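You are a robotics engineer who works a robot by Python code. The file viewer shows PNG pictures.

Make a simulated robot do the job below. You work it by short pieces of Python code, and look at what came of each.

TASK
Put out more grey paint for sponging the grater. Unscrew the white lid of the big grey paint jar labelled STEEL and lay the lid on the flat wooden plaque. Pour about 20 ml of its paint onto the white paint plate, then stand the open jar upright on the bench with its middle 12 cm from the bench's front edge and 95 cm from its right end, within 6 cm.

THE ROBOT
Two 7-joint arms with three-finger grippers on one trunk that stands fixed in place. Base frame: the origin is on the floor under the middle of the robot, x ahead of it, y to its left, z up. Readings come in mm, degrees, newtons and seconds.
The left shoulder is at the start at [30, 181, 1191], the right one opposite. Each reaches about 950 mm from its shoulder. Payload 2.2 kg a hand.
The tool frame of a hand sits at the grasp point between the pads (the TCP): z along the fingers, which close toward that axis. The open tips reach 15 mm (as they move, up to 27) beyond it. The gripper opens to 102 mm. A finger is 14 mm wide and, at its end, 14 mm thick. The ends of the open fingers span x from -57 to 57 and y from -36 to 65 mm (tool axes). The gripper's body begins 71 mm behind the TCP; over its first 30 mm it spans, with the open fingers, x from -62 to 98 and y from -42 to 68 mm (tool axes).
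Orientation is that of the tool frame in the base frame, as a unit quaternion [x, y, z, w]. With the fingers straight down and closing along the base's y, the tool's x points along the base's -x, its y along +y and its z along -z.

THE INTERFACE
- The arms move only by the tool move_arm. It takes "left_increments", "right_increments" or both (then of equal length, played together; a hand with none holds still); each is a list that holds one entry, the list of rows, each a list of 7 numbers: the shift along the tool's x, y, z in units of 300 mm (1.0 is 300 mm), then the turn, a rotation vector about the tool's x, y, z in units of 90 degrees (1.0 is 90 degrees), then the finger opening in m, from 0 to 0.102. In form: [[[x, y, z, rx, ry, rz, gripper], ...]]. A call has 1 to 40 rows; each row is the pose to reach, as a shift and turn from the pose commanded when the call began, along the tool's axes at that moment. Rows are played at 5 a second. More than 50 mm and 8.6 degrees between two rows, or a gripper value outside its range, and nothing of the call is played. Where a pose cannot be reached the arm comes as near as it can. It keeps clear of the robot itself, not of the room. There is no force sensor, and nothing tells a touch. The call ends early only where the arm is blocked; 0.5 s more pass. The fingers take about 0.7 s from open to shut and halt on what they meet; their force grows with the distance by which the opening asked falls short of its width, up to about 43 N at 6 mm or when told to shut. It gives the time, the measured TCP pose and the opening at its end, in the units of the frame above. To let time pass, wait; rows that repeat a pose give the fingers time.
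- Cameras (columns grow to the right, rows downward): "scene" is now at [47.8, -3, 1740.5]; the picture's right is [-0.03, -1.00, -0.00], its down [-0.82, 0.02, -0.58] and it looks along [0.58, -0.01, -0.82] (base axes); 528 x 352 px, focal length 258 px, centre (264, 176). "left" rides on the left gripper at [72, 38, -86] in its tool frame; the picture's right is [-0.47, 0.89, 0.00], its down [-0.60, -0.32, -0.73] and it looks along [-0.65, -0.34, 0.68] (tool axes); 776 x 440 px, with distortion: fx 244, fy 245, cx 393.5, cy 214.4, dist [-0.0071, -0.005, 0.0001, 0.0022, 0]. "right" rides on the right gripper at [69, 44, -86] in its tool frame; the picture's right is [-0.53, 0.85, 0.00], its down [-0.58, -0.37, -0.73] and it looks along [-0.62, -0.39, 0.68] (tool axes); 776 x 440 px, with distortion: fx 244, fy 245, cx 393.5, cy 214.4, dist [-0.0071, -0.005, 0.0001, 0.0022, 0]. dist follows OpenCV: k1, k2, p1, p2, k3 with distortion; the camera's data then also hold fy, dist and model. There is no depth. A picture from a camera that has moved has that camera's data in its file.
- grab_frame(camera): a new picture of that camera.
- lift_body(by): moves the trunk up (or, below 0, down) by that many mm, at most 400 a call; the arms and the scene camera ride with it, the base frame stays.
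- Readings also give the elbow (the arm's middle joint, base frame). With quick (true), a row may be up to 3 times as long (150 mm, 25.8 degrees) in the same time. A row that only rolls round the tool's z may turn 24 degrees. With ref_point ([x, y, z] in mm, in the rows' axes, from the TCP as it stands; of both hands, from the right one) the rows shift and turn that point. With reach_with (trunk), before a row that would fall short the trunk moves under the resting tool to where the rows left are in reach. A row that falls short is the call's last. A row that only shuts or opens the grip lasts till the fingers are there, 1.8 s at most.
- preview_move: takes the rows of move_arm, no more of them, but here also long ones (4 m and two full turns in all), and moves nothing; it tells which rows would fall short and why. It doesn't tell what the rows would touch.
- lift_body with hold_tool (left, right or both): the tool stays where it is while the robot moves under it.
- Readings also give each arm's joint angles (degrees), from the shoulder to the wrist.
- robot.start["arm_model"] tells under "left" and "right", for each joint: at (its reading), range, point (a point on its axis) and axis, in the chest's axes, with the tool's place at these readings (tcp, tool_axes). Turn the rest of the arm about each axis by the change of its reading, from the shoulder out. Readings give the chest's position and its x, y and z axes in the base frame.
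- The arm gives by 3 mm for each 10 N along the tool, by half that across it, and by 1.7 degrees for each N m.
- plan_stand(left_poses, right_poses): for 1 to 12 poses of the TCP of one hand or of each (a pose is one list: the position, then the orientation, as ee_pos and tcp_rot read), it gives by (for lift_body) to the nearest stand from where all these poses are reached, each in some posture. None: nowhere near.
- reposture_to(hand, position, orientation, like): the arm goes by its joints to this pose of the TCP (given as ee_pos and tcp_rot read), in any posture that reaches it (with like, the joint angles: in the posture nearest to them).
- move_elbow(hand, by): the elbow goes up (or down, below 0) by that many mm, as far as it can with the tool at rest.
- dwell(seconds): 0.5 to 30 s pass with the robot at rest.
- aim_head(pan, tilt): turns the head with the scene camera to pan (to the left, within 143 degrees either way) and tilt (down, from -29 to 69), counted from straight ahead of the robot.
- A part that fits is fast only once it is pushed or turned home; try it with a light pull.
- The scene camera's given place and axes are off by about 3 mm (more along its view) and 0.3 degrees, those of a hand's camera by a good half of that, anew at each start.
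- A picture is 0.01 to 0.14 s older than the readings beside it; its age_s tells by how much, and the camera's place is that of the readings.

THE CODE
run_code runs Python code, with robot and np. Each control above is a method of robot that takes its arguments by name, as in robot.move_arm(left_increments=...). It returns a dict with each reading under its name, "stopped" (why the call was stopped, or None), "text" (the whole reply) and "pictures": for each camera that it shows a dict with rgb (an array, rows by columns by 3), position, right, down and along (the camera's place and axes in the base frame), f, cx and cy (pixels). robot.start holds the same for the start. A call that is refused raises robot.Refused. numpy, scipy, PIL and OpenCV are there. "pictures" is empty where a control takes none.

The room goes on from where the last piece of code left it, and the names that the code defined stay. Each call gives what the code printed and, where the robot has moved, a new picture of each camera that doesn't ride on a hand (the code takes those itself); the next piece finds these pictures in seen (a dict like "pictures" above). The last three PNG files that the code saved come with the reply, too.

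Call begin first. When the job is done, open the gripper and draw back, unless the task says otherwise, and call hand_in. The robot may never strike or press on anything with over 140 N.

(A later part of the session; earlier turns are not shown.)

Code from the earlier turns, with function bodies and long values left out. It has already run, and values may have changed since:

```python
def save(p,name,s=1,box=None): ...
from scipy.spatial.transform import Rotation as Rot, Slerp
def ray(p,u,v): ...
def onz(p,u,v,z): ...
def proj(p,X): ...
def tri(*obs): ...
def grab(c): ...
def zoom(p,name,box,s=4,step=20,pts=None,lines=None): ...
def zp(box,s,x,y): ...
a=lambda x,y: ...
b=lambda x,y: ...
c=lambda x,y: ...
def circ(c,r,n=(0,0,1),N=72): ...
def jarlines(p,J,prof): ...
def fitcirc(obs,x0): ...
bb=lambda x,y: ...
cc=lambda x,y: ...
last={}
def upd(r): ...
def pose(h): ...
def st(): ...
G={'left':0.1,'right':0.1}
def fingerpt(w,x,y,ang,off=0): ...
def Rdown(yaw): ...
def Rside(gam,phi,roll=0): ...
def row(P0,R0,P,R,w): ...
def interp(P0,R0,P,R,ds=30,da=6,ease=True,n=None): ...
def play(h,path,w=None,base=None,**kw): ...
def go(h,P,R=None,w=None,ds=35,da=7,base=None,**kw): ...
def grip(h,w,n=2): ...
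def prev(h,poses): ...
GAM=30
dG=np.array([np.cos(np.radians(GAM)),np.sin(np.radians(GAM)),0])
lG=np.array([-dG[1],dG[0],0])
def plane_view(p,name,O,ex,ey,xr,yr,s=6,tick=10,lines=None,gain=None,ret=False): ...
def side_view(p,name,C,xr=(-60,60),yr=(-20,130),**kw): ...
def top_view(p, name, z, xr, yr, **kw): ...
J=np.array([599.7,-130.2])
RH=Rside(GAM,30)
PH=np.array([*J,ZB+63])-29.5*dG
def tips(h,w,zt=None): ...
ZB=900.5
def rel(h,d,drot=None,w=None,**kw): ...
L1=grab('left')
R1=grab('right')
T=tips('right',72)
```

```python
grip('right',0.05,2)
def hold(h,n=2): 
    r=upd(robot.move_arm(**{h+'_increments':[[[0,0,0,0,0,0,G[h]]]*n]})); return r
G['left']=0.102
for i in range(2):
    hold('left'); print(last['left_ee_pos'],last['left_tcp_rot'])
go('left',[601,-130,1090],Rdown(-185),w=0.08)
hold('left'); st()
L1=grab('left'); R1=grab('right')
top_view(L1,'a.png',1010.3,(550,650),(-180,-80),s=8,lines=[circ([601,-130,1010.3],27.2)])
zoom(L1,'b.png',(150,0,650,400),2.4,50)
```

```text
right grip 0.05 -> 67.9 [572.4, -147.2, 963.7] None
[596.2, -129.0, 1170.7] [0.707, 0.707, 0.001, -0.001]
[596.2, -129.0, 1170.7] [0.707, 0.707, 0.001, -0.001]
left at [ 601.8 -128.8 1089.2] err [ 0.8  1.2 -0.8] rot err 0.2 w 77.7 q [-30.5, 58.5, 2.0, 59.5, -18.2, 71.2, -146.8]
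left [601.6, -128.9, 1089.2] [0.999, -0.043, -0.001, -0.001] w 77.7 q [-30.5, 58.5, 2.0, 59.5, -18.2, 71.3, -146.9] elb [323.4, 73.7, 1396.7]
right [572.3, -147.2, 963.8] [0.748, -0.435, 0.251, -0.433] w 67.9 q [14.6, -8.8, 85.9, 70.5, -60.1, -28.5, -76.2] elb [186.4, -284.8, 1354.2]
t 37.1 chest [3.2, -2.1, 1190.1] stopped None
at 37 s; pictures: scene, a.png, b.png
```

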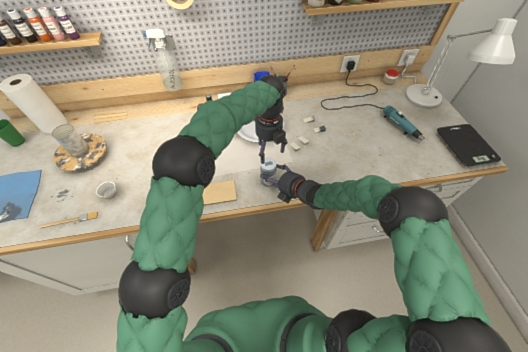

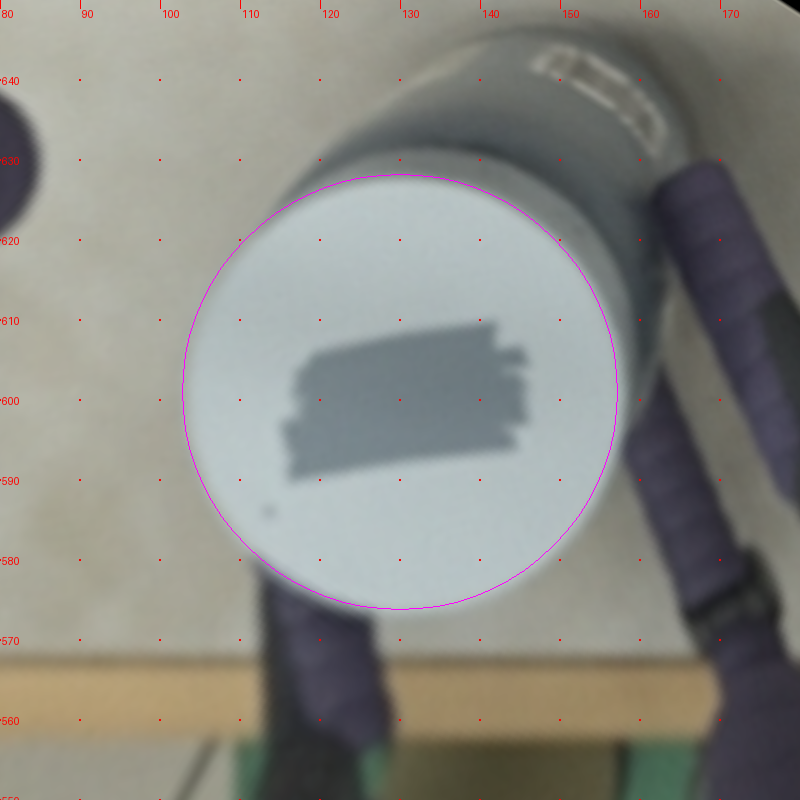

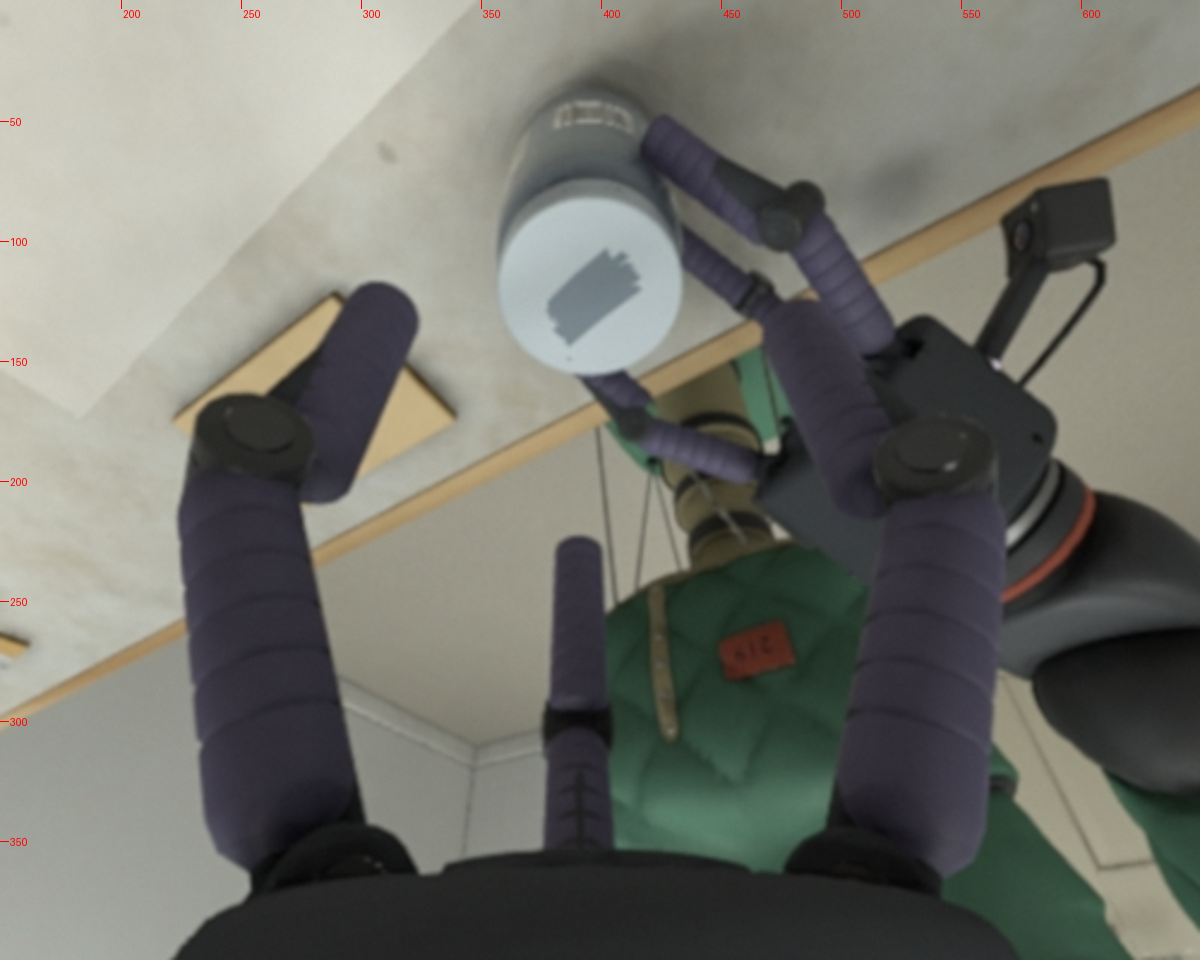

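```python
LC=np.array([600.7,-130.2])
go('left',[*LC,1060],Rdown(-120),w=0.072)
go('left',[*LC,1023],Rdown(-120),ds=10)
L1=grab('left'); R1=grab('right')
top_view(L1,'a.png',1010.3,(550,650),(-180,-80),s=8,lines=[circ([*LC,1010.3],27.2)])
side_view(R1,'b.png',[*LC,ZB],s=5,xr=(-80,80),yr=(-30,170))
```

```text
left at [ 601.1 -131.  1061.9] err [ 0.4 -0.8  1.9] rot err 0.3 w 70.0 q [-29.8, 58.5, 5.4, 59.1, -18.6, 68.1, -81.8]
left at [ 600.8 -129.1 1021.5] err [ 0.1  1.1 -1.5] rot err 0.5 w 70.0 q [-28.8, 59.5, 7.5, 60.4, -19.7, 63.3, -80.4]
at 42 s; pictures: scene, a.png, b.png
```

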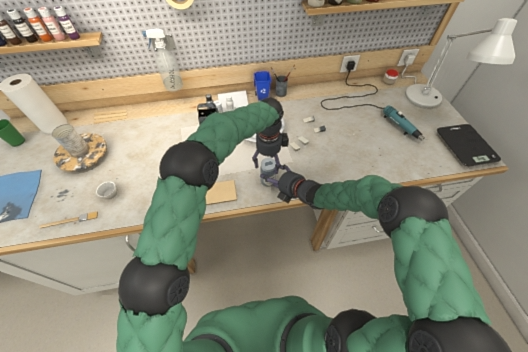

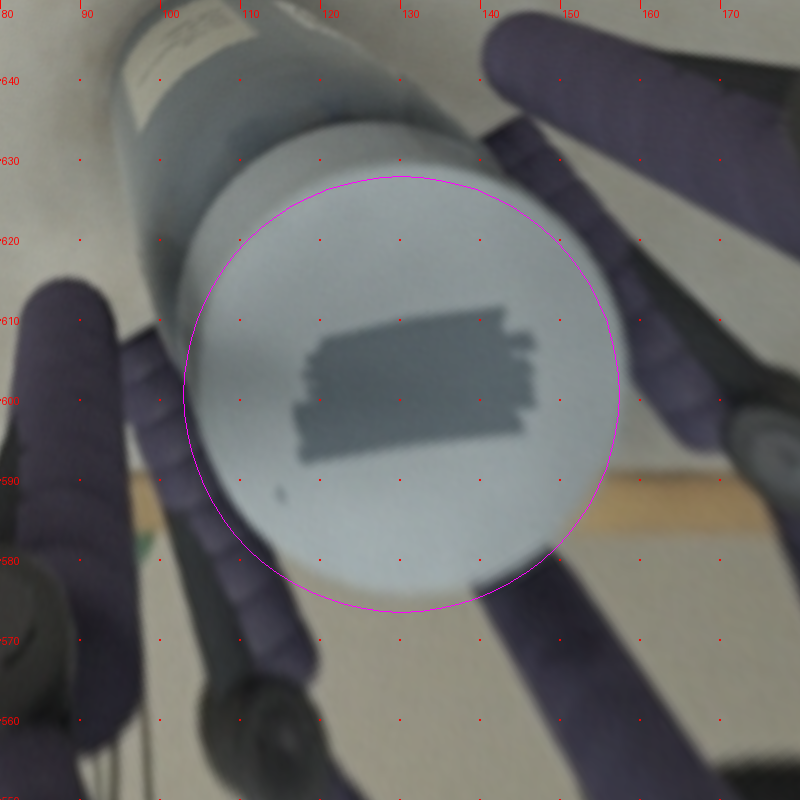

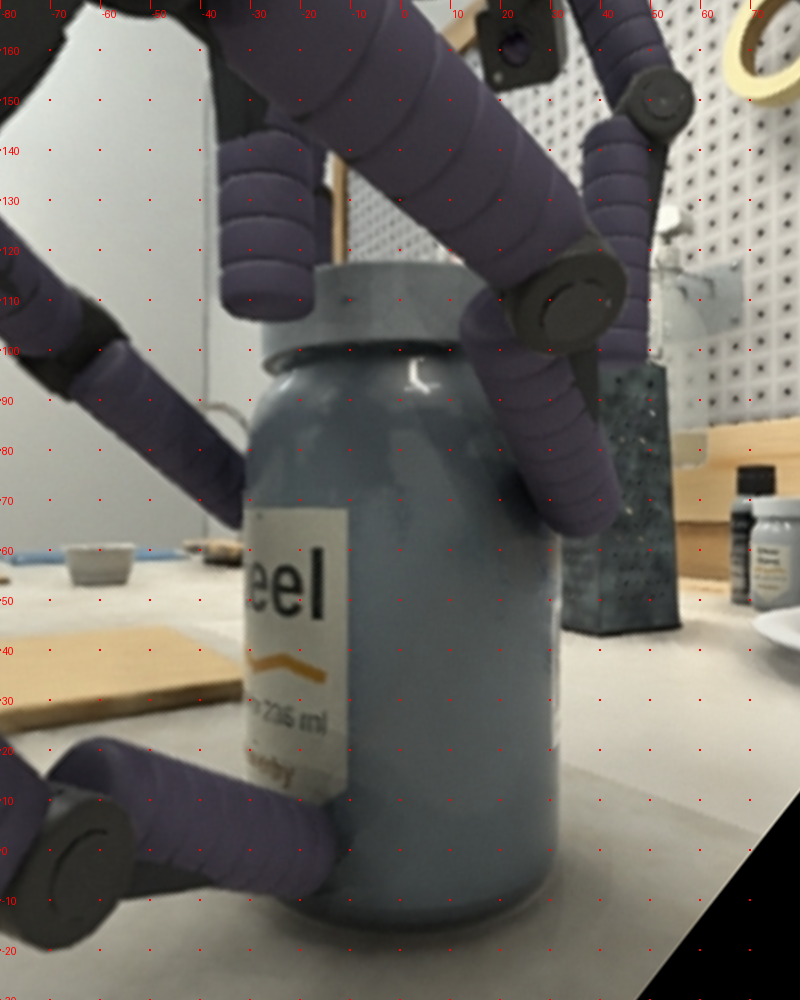

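```python
rel('left',[0.7,-1.5,0.5])
grip('left',0.04,3)
st()
Ra=grab('right')
def twist(h,ang,dz=0,step=8,w=None):
    if w is None: w=G[h]
    n=int(np.ceil(abs(ang)/step)); assert n<=40 and abs(ang)<=170
    rows=[[0,0,-dz*i/n/300,0,0,-ang*i/n/90,w] for i in range(1,n+1)]   # tool z is down: ang>0 = anticlockwise from above
    r=upd(robot.move_arm(**{h+'_increments':[rows]}))
    print('twist',ang,r['stopped'],last[h+'_ee_pos'],'w',last[h+'_grip_width'],'q7',last[h+'_joint angles'][6],'| right',last['right_ee_pos'],last['right_grip_width'])
    return r
twist('left',30,0.2,step=4)
st()
L1=grab('left'); R1=grab('right')
top_view(L1,'a.png',1010.3,(550,650),(-180,-80),s=7,lines=[circ([*LC,1010.3],27.2)])
side_view(Ra,'c.png',[*LC,ZB],s=5,xr=(-80,80),yr=(-30,170))
side_view(R1,'b.png',[*LC,ZB],s=5,xr=(-80,80),yr=(-30,170))
```

```text
left at [ 602.  -131.9 1022.1] err [ 0.5 -1.3  0.1] rot err 0.0 w 70.0 q [-28.9, 59.8, 7.4, 60.0, -19.7, 63.5, -80.5]
left grip 0.04 -> 52.0 [602.6, -131.3, 1022.4] None
left [602.6, -131.3, 1022.4] [0.865, 0.502, 0.004, 0.002] w 52.0 q [-28.9, 60.0, 7.3, 59.8, -19.8, 63.9, -80.5] elb [335.6, 67.0, 1371.8]
right [572.4, -147.4, 963.8] [0.748, -0.437, 0.25, -0.433] w 67.9 q [14.6, -8.6, 85.7, 70.5, -60.2, -28.5, -76.1] elb [187.7, -286.3, 1354.8]
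t 47.8 chest [3.0, -1.9, 1190.1] stopped None
twist 30 None [602.6, -130.3, 1023.3] w 52.0 q7 -51.0 | right [572.1, -147.8, 963.9] 67.5
left [602.6, -130.3, 1023.3] [0.708, 0.706, 0.002, 0.002] w 52.0 q [-28.9, 59.6, 8.2, 58.9, -19.8, 64.2, -51.0] elb [336.4, 64.9, 1370.0]
right [572.1, -147.8, 963.9] [0.75, -0.435, 0.248, -0.432] w 67.5 q [14.7, -8.5, 85.3, 70.8, -60.9, -28.5, -75.7] elb [189.8, -285.7, 1355.6]
t 50.2 chest [3.0, -1.8, 1190.1] stopped None
at 50 s; pictures: scene, a.png, c.png, b.png
```

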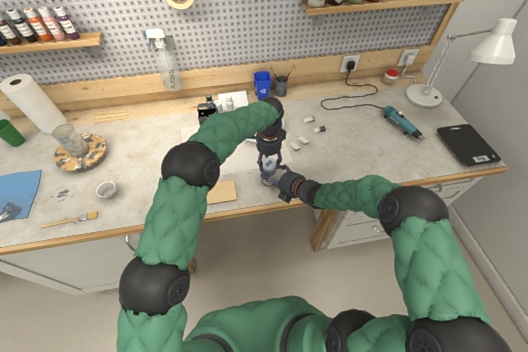

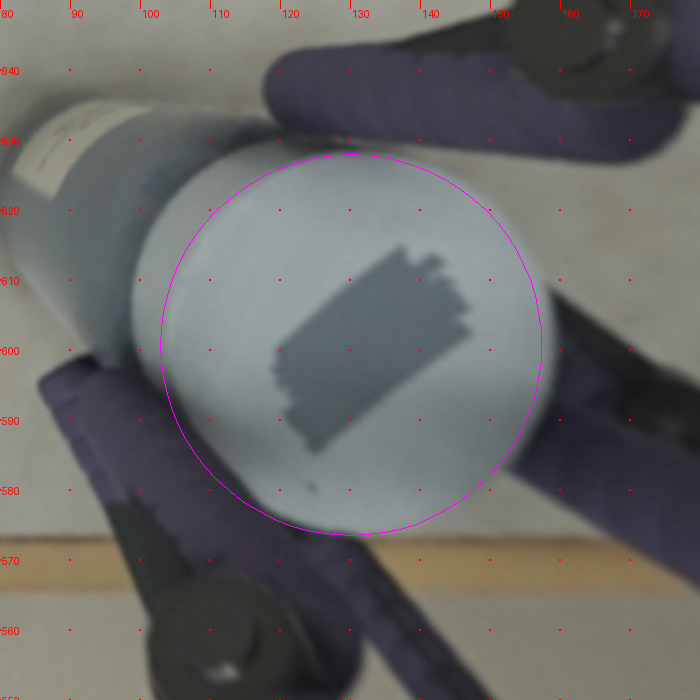

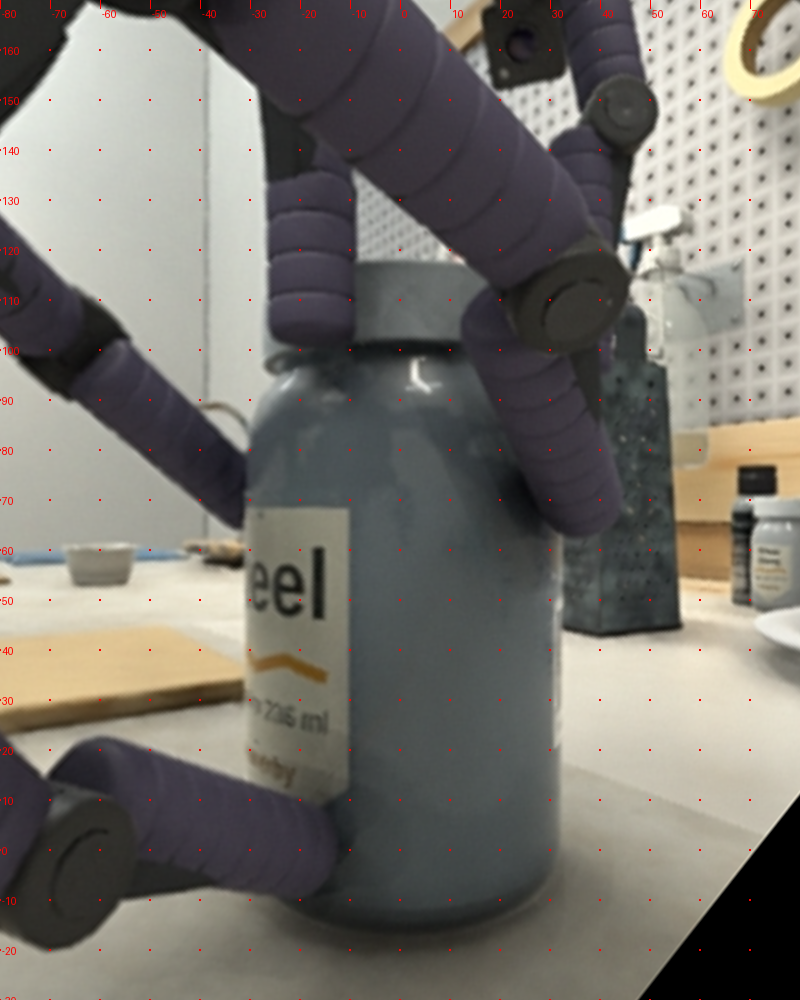

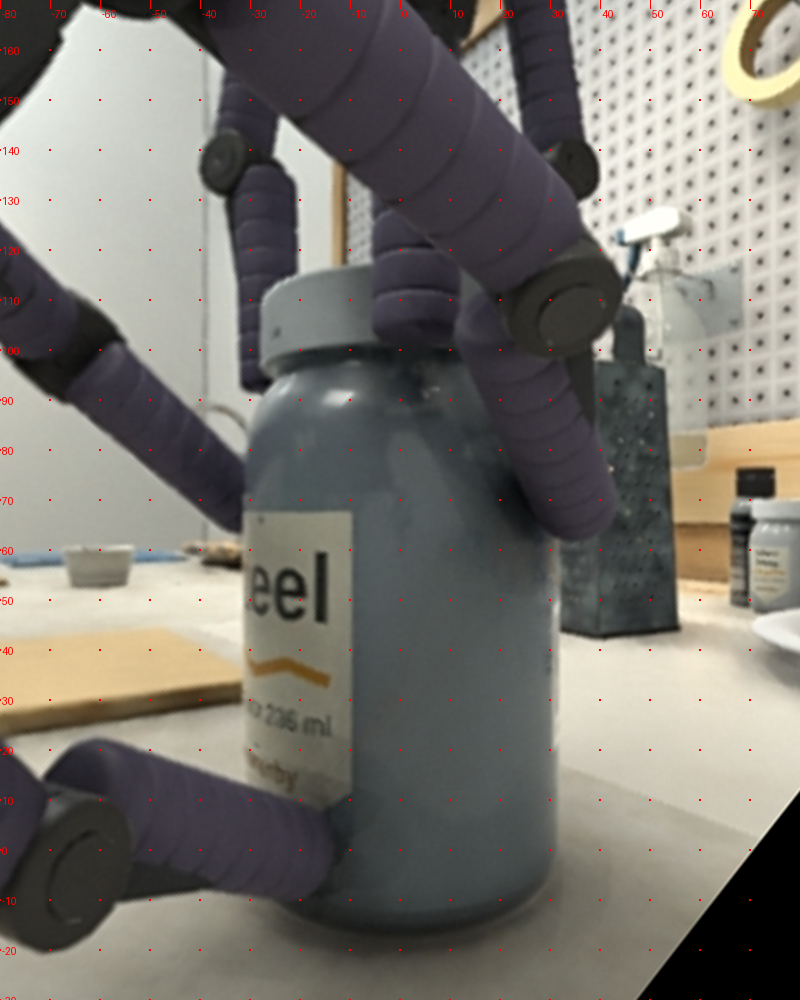

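```python
twist('left',90,0.8,step=7)
Ra=grab('right')
twist('left',120,1.0,step=8)
st()
L1=grab('left'); R1=grab('right')
top_view(L1,'a.png',1012,(550,650),(-180,-80),s=7,lines=[circ([*LC,1012],27.2)])
side_view(Ra,'c.png',[*LC,ZB],s=5,xr=(-80,80),yr=(-30,170))
side_view(R1,'b.png',[*LC,ZB],s=5,xr=(-80,80),yr=(-30,170))
```

```text
twist 90 None [602.1, -130.0, 1023.0] w 52.0 q7 39.2 | right [572.9, -147.0, 964.1] 67.5
twist 120 None [602.5, -130.5, 1024.7] w 52.0 q7 159.2 | right [573.4, -146.5, 963.2] 67.5
left [602.5, -130.5, 1024.7] [0.867, -0.499, 0.001, 0.0] w 52.0 q [-29.0, 58.6, 10.2, 57.5, -19.4, 64.7, 159.2] elb [333.3, 65.7, 1369.1]
right [573.4, -146.5, 963.2] [0.75, -0.436, 0.249, -0.431] w 67.5 q [14.5, -8.7, 85.3, 70.8, -60.6, -28.1, -75.7] elb [188.3, -285.0, 1354.9]
t 59.1 chest [3.3, -1.3, 1187.0] stopped None
at 59 s; pictures: scene, a.png, c.png, b.png
```

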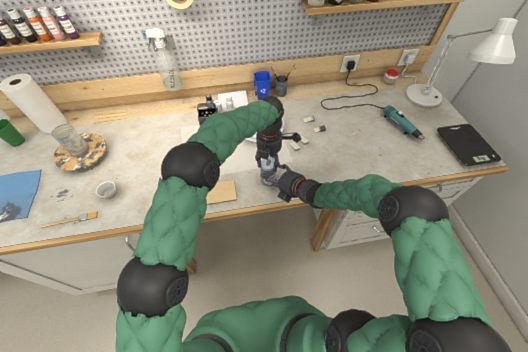

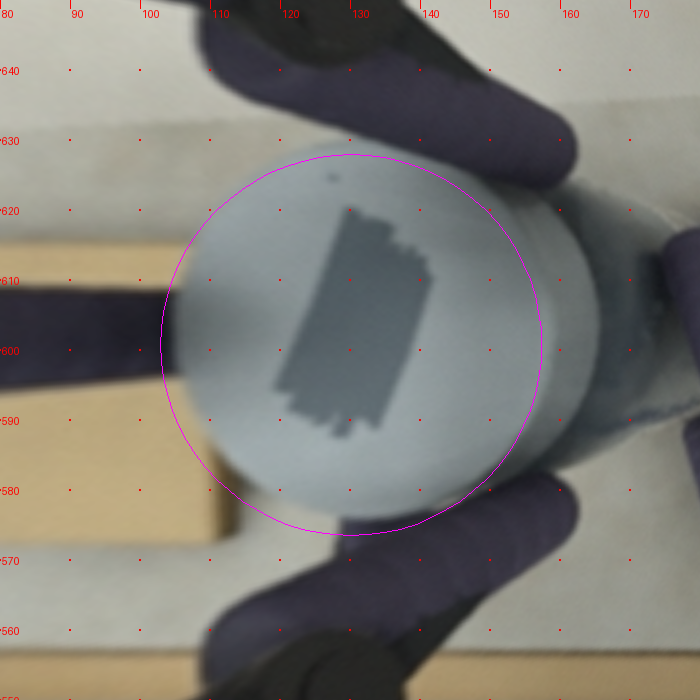

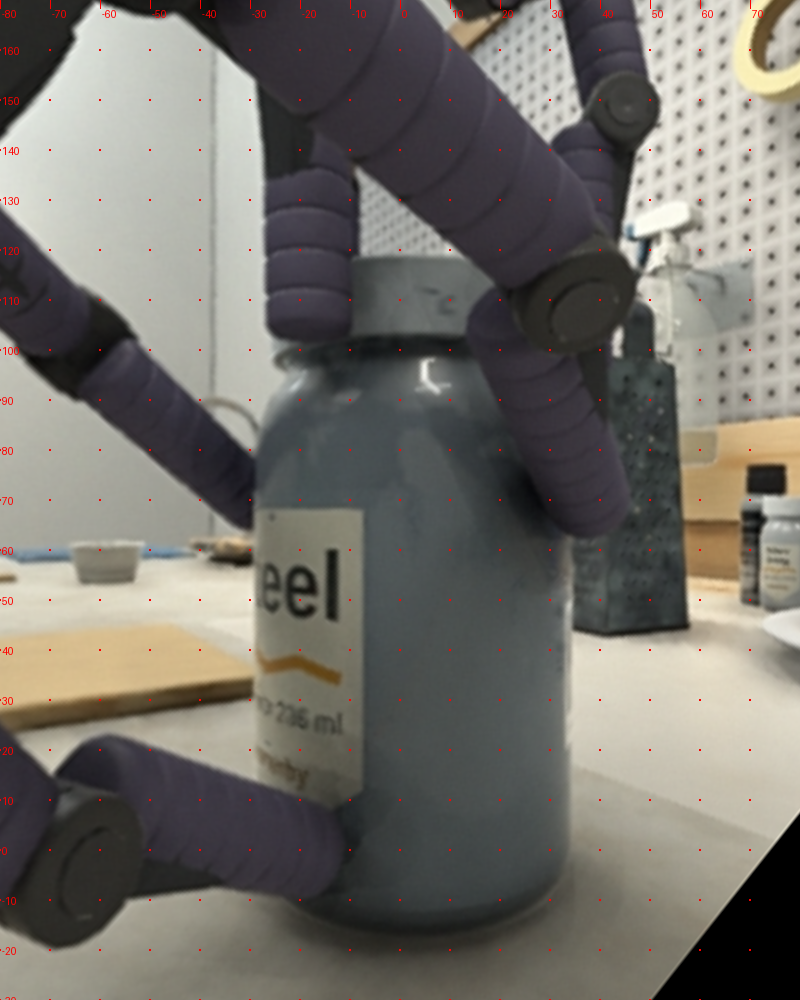

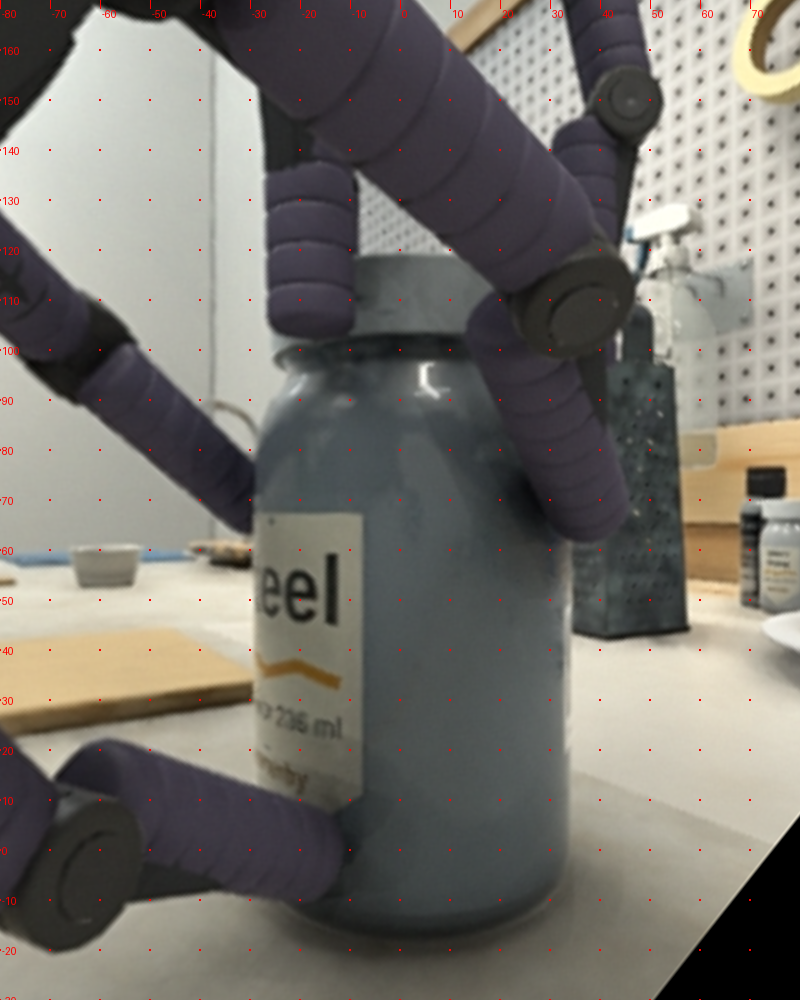

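```python
def rewind():
    grip('left',0.072,3)
    rel('left',[0,0,28],ds=15)
    twist('left',-120,0,step=20); twist('left',-120,0,step=20)
    rel('left',[0,0,-28],ds=10)
rewind()
grip('left',0.04,3)
twist('left',120,1.0,step=8)
Ra=grab('right')
twist('left',120,1.0,step=8)
st()
L1=grab('left'); R1=grab('right')
top_view(L1,'a.png',1014,(550,650),(-180,-80),s=7,lines=[circ([*LC,1014],27.2)])
side_view(R1,'b.png',[*LC,ZB],s=5,xr=(-80,80),yr=(-30,170))
```

```text
left grip 0.072 -> 69.5 [602.0, -132.3, 1025.0] None
left at [ 601.8 -131.9 1053. ] err [-0.2  0.4  0. ] rot err 0.0 w 69.5 q [-29.8, 57.1, 9.3, 57.3, -19.1, 67.0, 159.1]
twist -120 None [601.4, -131.8, 1053.3] w 69.5 q7 38.8 | right [573.7, -146.2, 965.0] 67.5
twist -120 None [601.9, -131.5, 1053.5] w 69.5 q7 -81.1 | right [573.7, -146.2, 965.0] 67.5
left at [ 601.8 -132.  1023.3] err [-0.1 -0.5 -2.2] rot err 0.3 w 69.5 q [-29.0, 59.6, 7.3, 60.0, -19.6, 63.9, -80.5]
left grip 0.04 -> 51.8 [601.3, -131.0, 1024.7] None
twist 120 None [603.0, -129.9, 1026.1] w 51.8 q7 39.3 | right [572.5, -145.2, 963.8] 67.5
twist 120 None [601.6, -129.0, 1024.1] w 51.8 q7 159.1 | right [572.7, -145.6, 963.8] 67.5
left [601.6, -129.0, 1024.1] [0.867, -0.498, 0.003, -0.001] w 51.8 q [-28.8, 55.9, 17.1, 53.1, -19.6, 64.7, 159.1] elb [331.9, 67.9, 1368.6]
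right [572.7, -145.6, 963.8] [0.749, -0.437, 0.249, -0.431] w 67.5 q [14.9, -7.9, 86.0, 69.9, -60.1, -28.6, -76.5] elb [189.9, -284.9, 1357.9]
t 77.5 chest [3.2, -1.4, 1195.2] stopped None
at 78 s; pictures: scene, a.png, b.png
```

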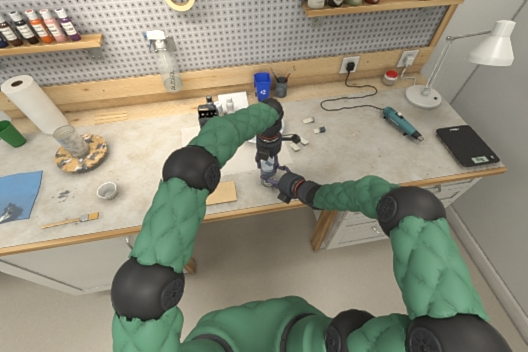

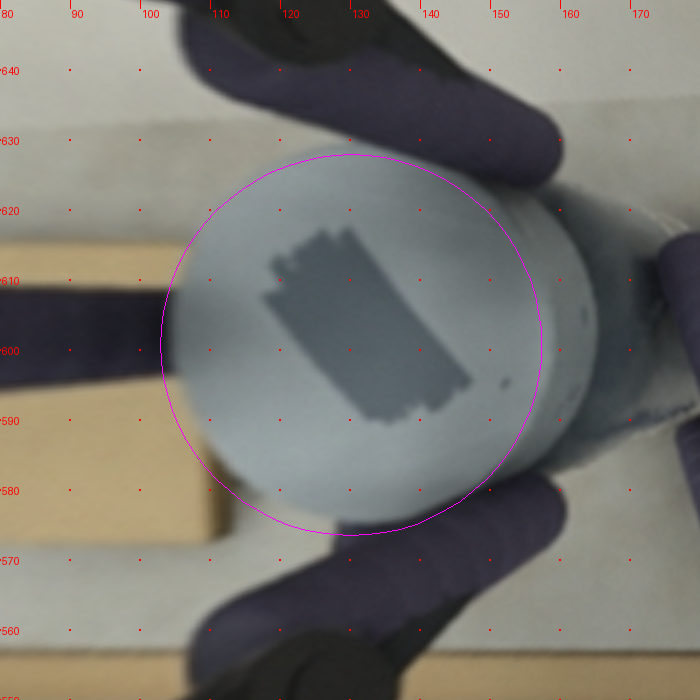

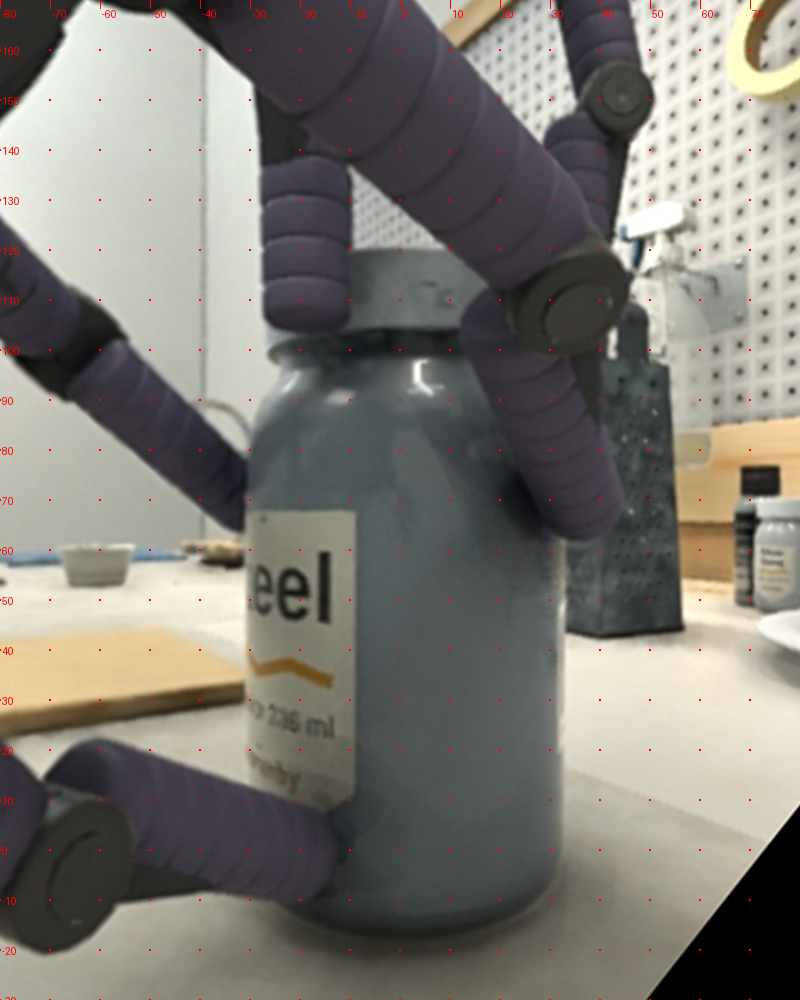

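```python
rel('left',[0,0,5],ds=2)
upd(robot.dwell(seconds=0.5)); st()
R1=grab('right')
side_view(R1,'b.png',[*LC,ZB],s=5,xr=(-80,80),yr=(-30,170))
```

```text
left at [ 601.2 -130.4 1029.5] err [-0.4 -1.4  0.4] rot err 0.3 w 51.8 q [-29.0, 55.6, 17.0, 53.2, -19.6, 65.0, 159.3]
left [601.3, -130.4, 1029.7] [0.868, -0.496, 0.003, -0.003] w 51.8 q [-29.0, 55.6, 17.0, 53.1, -19.6, 65.1, 159.3] elb [330.0, 64.8, 1371.8]
right [572.8, -145.7, 963.8] [0.749, -0.437, 0.25, -0.431] w 67.5 q [14.9, -7.9, 86.1, 69.9, -60.1, -28.7, -76.5] elb [189.9, -284.9, 1357.9]
t 81.4 chest [3.5, -1.5, 1195.1] stopped None
at 82 s; pictures: scene, b.png
```

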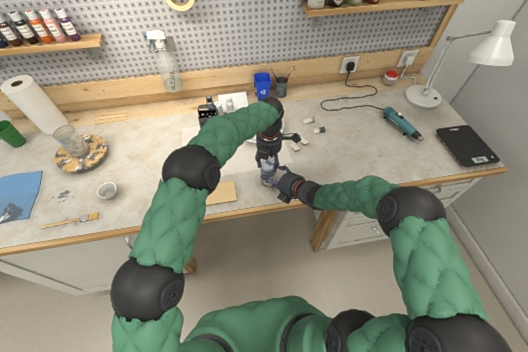

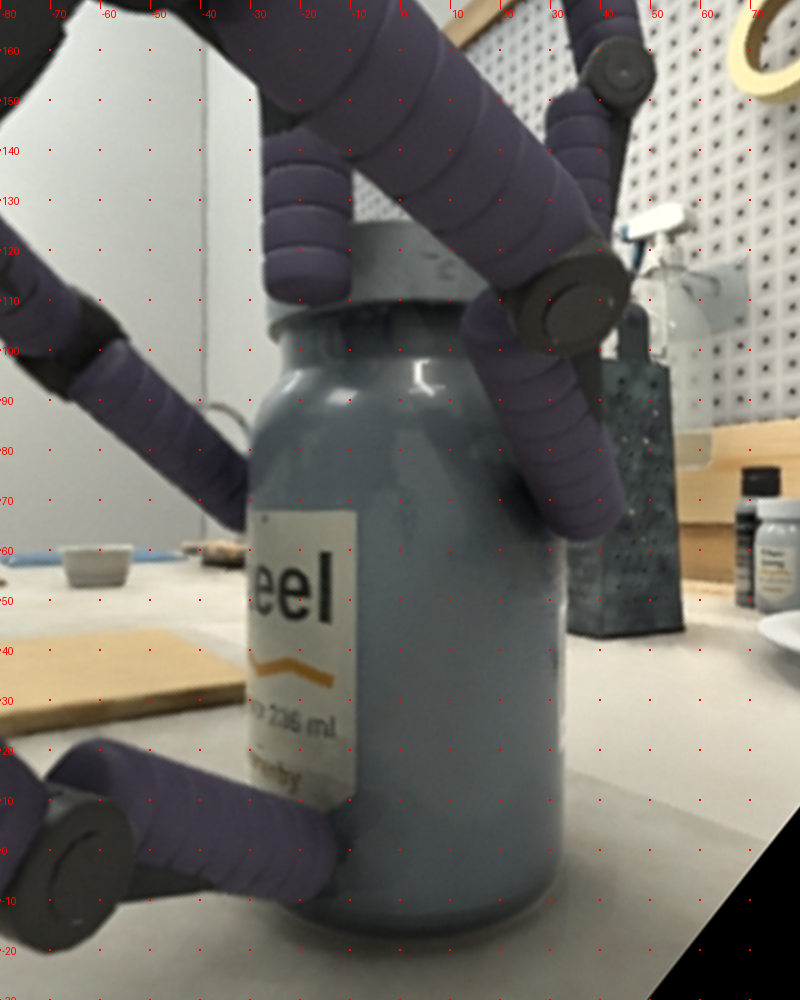

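```python
rel('left',[0,0,20],ds=6)
rel('left',[0,0,35],ds=15)
Ra=grab('right')
side_view(Ra,'c.png',[*LC,ZB],s=5,xr=(-80,80),yr=(40,220))
go('left',[578,71,1070],Rdown(0))
go('left',[578,71,965],Rdown(0),ds=25)
st()
L1=grab('left'); R1=grab('right')
top_view(L1,'a.png',908.5,(500,680),(-30,170),s=5)
side_view(R1,'b.png',[578,71,ZB],s=5,xr=(-100,100),yr=(-30,130))
```

```text
left at [ 602.2 -132.2 1049.7] err [ 0.9 -1.8  0. ] rot err 0.5 w 51.8 q [-29.6, 54.6, 16.1, 52.9, -19.0, 66.9, 158.7]
left at [ 601.2 -131.  1086.7] err [-1.   1.2  2. ] rot err 0.0 w 51.8 q [-30.5, 53.2, 14.5, 52.2, -18.4, 70.6, 158.2]
left at [ 577.9   71.  1070.2] err [-0.1  0.   0.2] rot err 0.5 w 51.8 q [-14.3, 32.3, 18.8, 77.3, -22.9, 59.0, 27.6]
left at [578.9  69.6 965.7] err [ 0.9 -1.4  0.7] rot err 0.4 w 51.8 q [-10.7, 38.4, 24.0, 76.9, -26.8, 47.5, 30.0]
left [578.9, 69.6, 965.7] [0.0, 1.0, -0.003, 0.001] w 51.8 q [-10.7, 38.4, 24.0, 76.9, -26.8, 47.5, 30.0] elb [323.3, 197.6, 1403.8]
right [572.5, -145.2, 963.8] [0.75, -0.435, 0.249, -0.431] w 67.5 q [14.9, -7.9, 86.1, 69.8, -60.2, -28.7, -76.6] elb [189.9, -284.9, 1357.9]
t 95.1 chest [3.5, -0.9, 1195.1] stopped None
at 95 s; pictures: scene, c.png, a.png, b.png
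```

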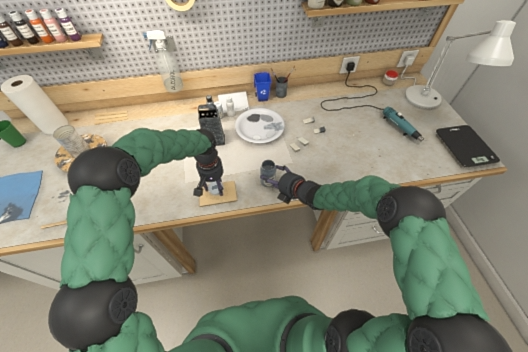

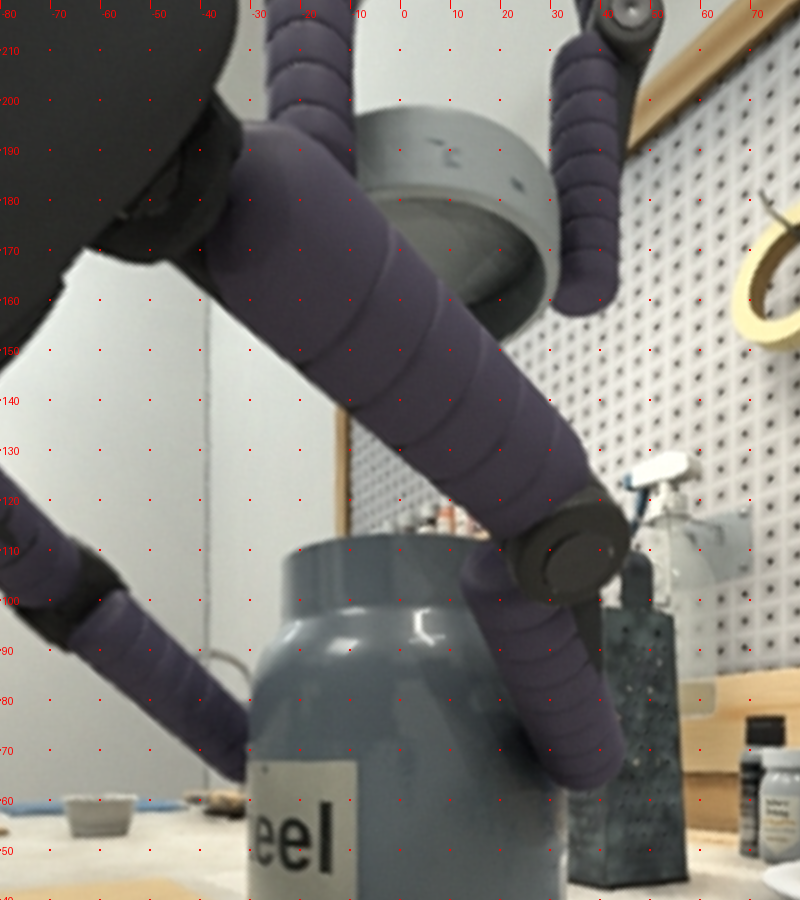

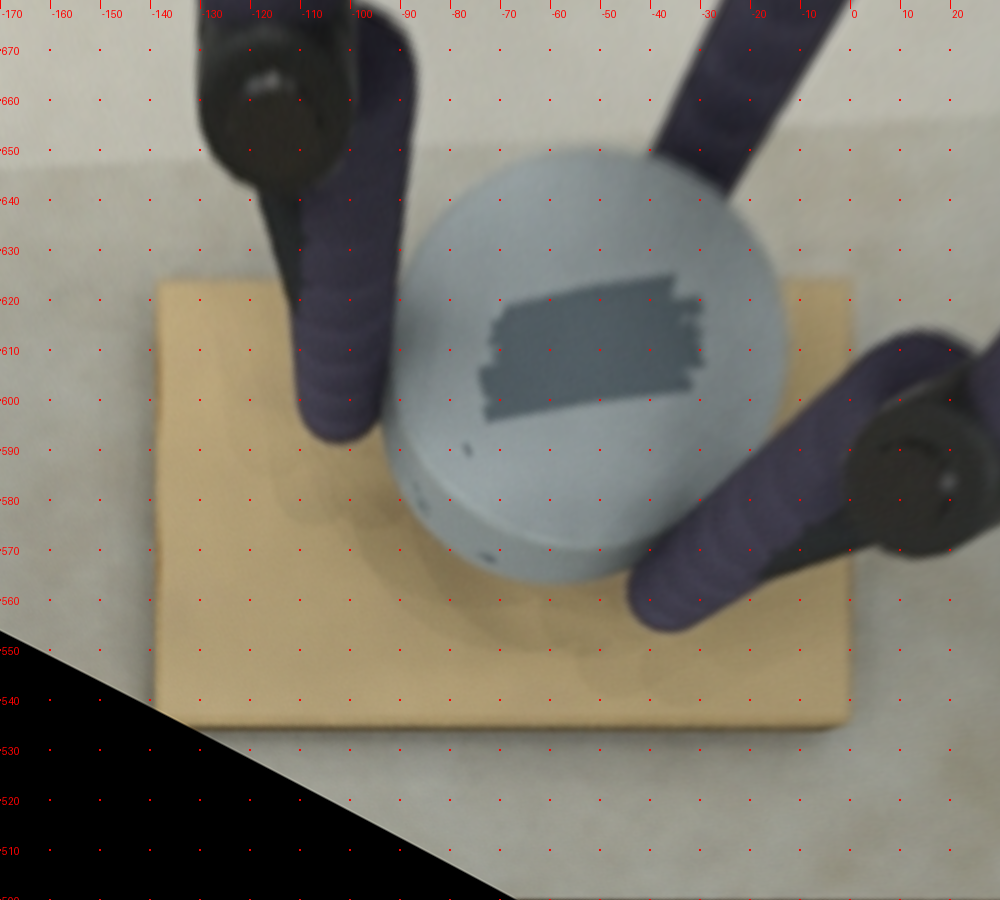

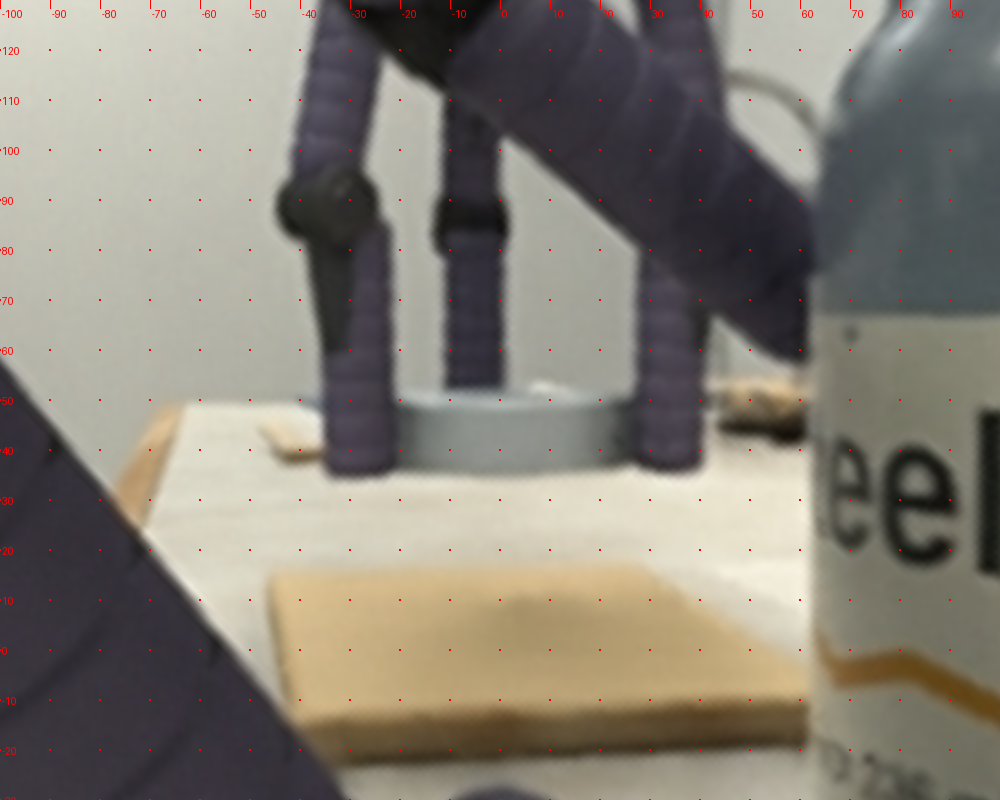

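```python
rel('left',[0,0,-26],ds=8)
upd(robot.dwell(seconds=0.5)); print(last['left_ee_pos'])
R1=grab('right')
side_view(R1,'a.png',[578,71,ZB],s=8,xr=(-60,60),yr=(-25,45))
rel('left',[0,0,-3.5],ds=2)
upd(robot.dwell(seconds=0.5)); print(last['left_ee_pos'])
R1=grab('right')
side_view(R1,'b.png',[578,71,ZB],s=8,xr=(-60,60),yr=(-25,45))
```

```text
left at [579.1  68.6 939.9] err [ 0.2 -1.   0.2] rot err 0.1 w 51.8 q [-9.7, 40.5, 25.0, 75.9, -27.9, 45.2, 30.7]
[579.2, 68.5, 940.0]
left at [579.7  70.8 935.2] err [ 0.5  2.3 -1.3] rot err 0.0 w 51.8 q [-9.6, 40.9, 25.1, 75.7, -28.1, 45.0, 30.8]
[579.7, 70.8, 935.2]
at 102 s; pictures: scene, a.png, b.png
```

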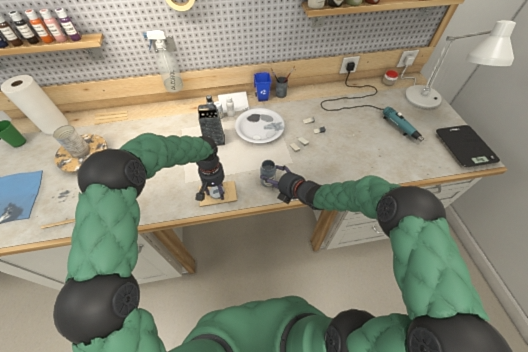

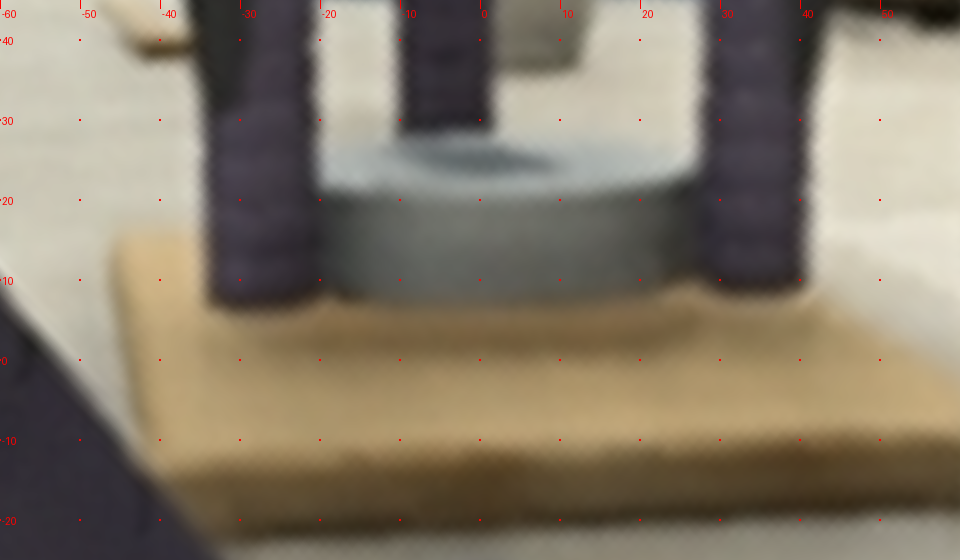

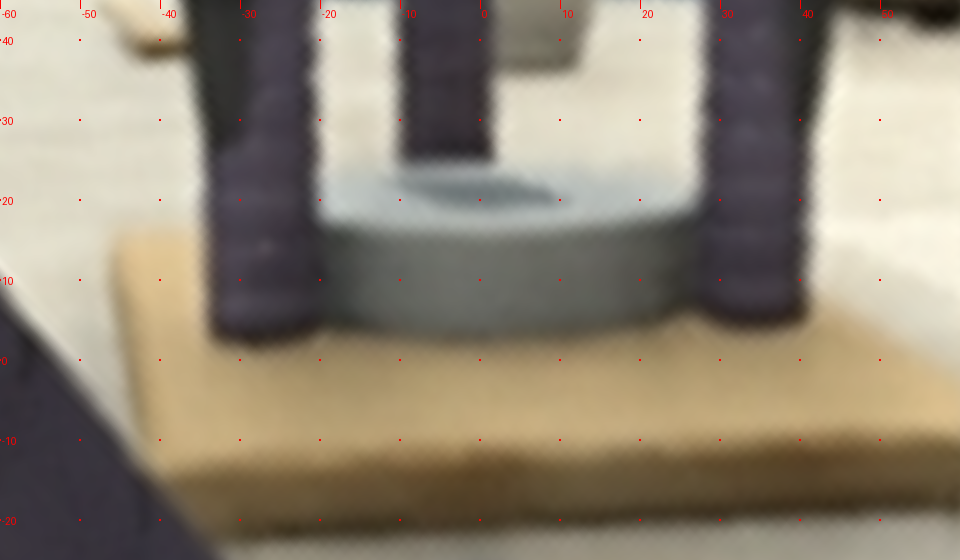

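```python
rel('left',[0,0,-0.6])
grip('left',0.08,3)
rel('left',[0,0,60],ds=15)
R1=grab('right')
side_view(R1,'c.png',[578,71,ZB],s=6,xr=(-80,80),yr=(-25,45))
go('left',[600,20,1110],Rdown(0),w=0.102)
# camera nearly over the jar, looking down
def campose(h,C,target,up):
    # tool pose that puts the hand camera at C looking at target, picture-up toward 'up'
    p=grab(h); P,R=pose(h)
    Rc=R.inv()*Rot.from_matrix(np.stack([p['right'],p['down'],p['along']],1)); Pc=R.inv().apply(p['position']-P)
    al=np.array(target,float)-C; al/=np.linalg.norm(al); rt=np.cross(al,up); rt/=np.linalg.norm(rt); dn=np.cross(al,rt)
    Rt=Rot.from_matrix(np.stack([rt,dn,al],1))*Rc.inv()
    return np.array(C,float)-Rt.apply(Pc),Rt
go('left',[650,-130,1090],Rdown(-10))
La=grab('left'); print(La['position'])
top_view(La,'a.png',1008,(550,650),(-180,-80),s=8)
go('left',[590,-120,1075],Rdown(-10))
Lb=grab('left'); print(Lb['position'])
top_view(Lb,'b.png',1008,(550,650),(-180,-80),s=8)
```

```text
left at [579.8  70.5 935. ] err [ 0.1 -0.3  0.4] rot err 0.1 w 51.8 q [-9.7, 41.0, 25.1, 75.7, -28.3, 45.0, 31.0]
left grip 0.08 -> 78.0 [579.8, 69.2, 933.4] None
left at [577.9  69.7 995.8] err [-1.9  0.5  2.4] rot err 0.0 w 78.0 q [-11.8, 36.3, 23.0, 77.1, -25.7, 50.5, 29.5]
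left at [ 602.    21.1 1109. ] err [ 2.   1.1 -1. ] rot err 0.0 w 100.0 q [-19.4, 37.8, 15.5, 68.3, -20.6, 66.5, 29.0]
left at [ 649.9 -130.6 1089.9] err [-0.1 -0.6 -0.1] rot err 0.2 w 100.0 q [-28.5, 67.6, 4.1, 38.2, -17.7, 80.4, 23.2]
[ 584.5  -81.5 1175.6]
left at [ 588.6 -119.5 1074.9] err [-1.4  0.5 -0.1] rot err 0.1 w 100.0 q [-29.9, 50.9, 14.8, 57.8, -18.7, 67.7, 28.9]
[ 524.9  -71.5 1162.2]
at 114 s; pictures: scene, c.png, a.png, b.png
```

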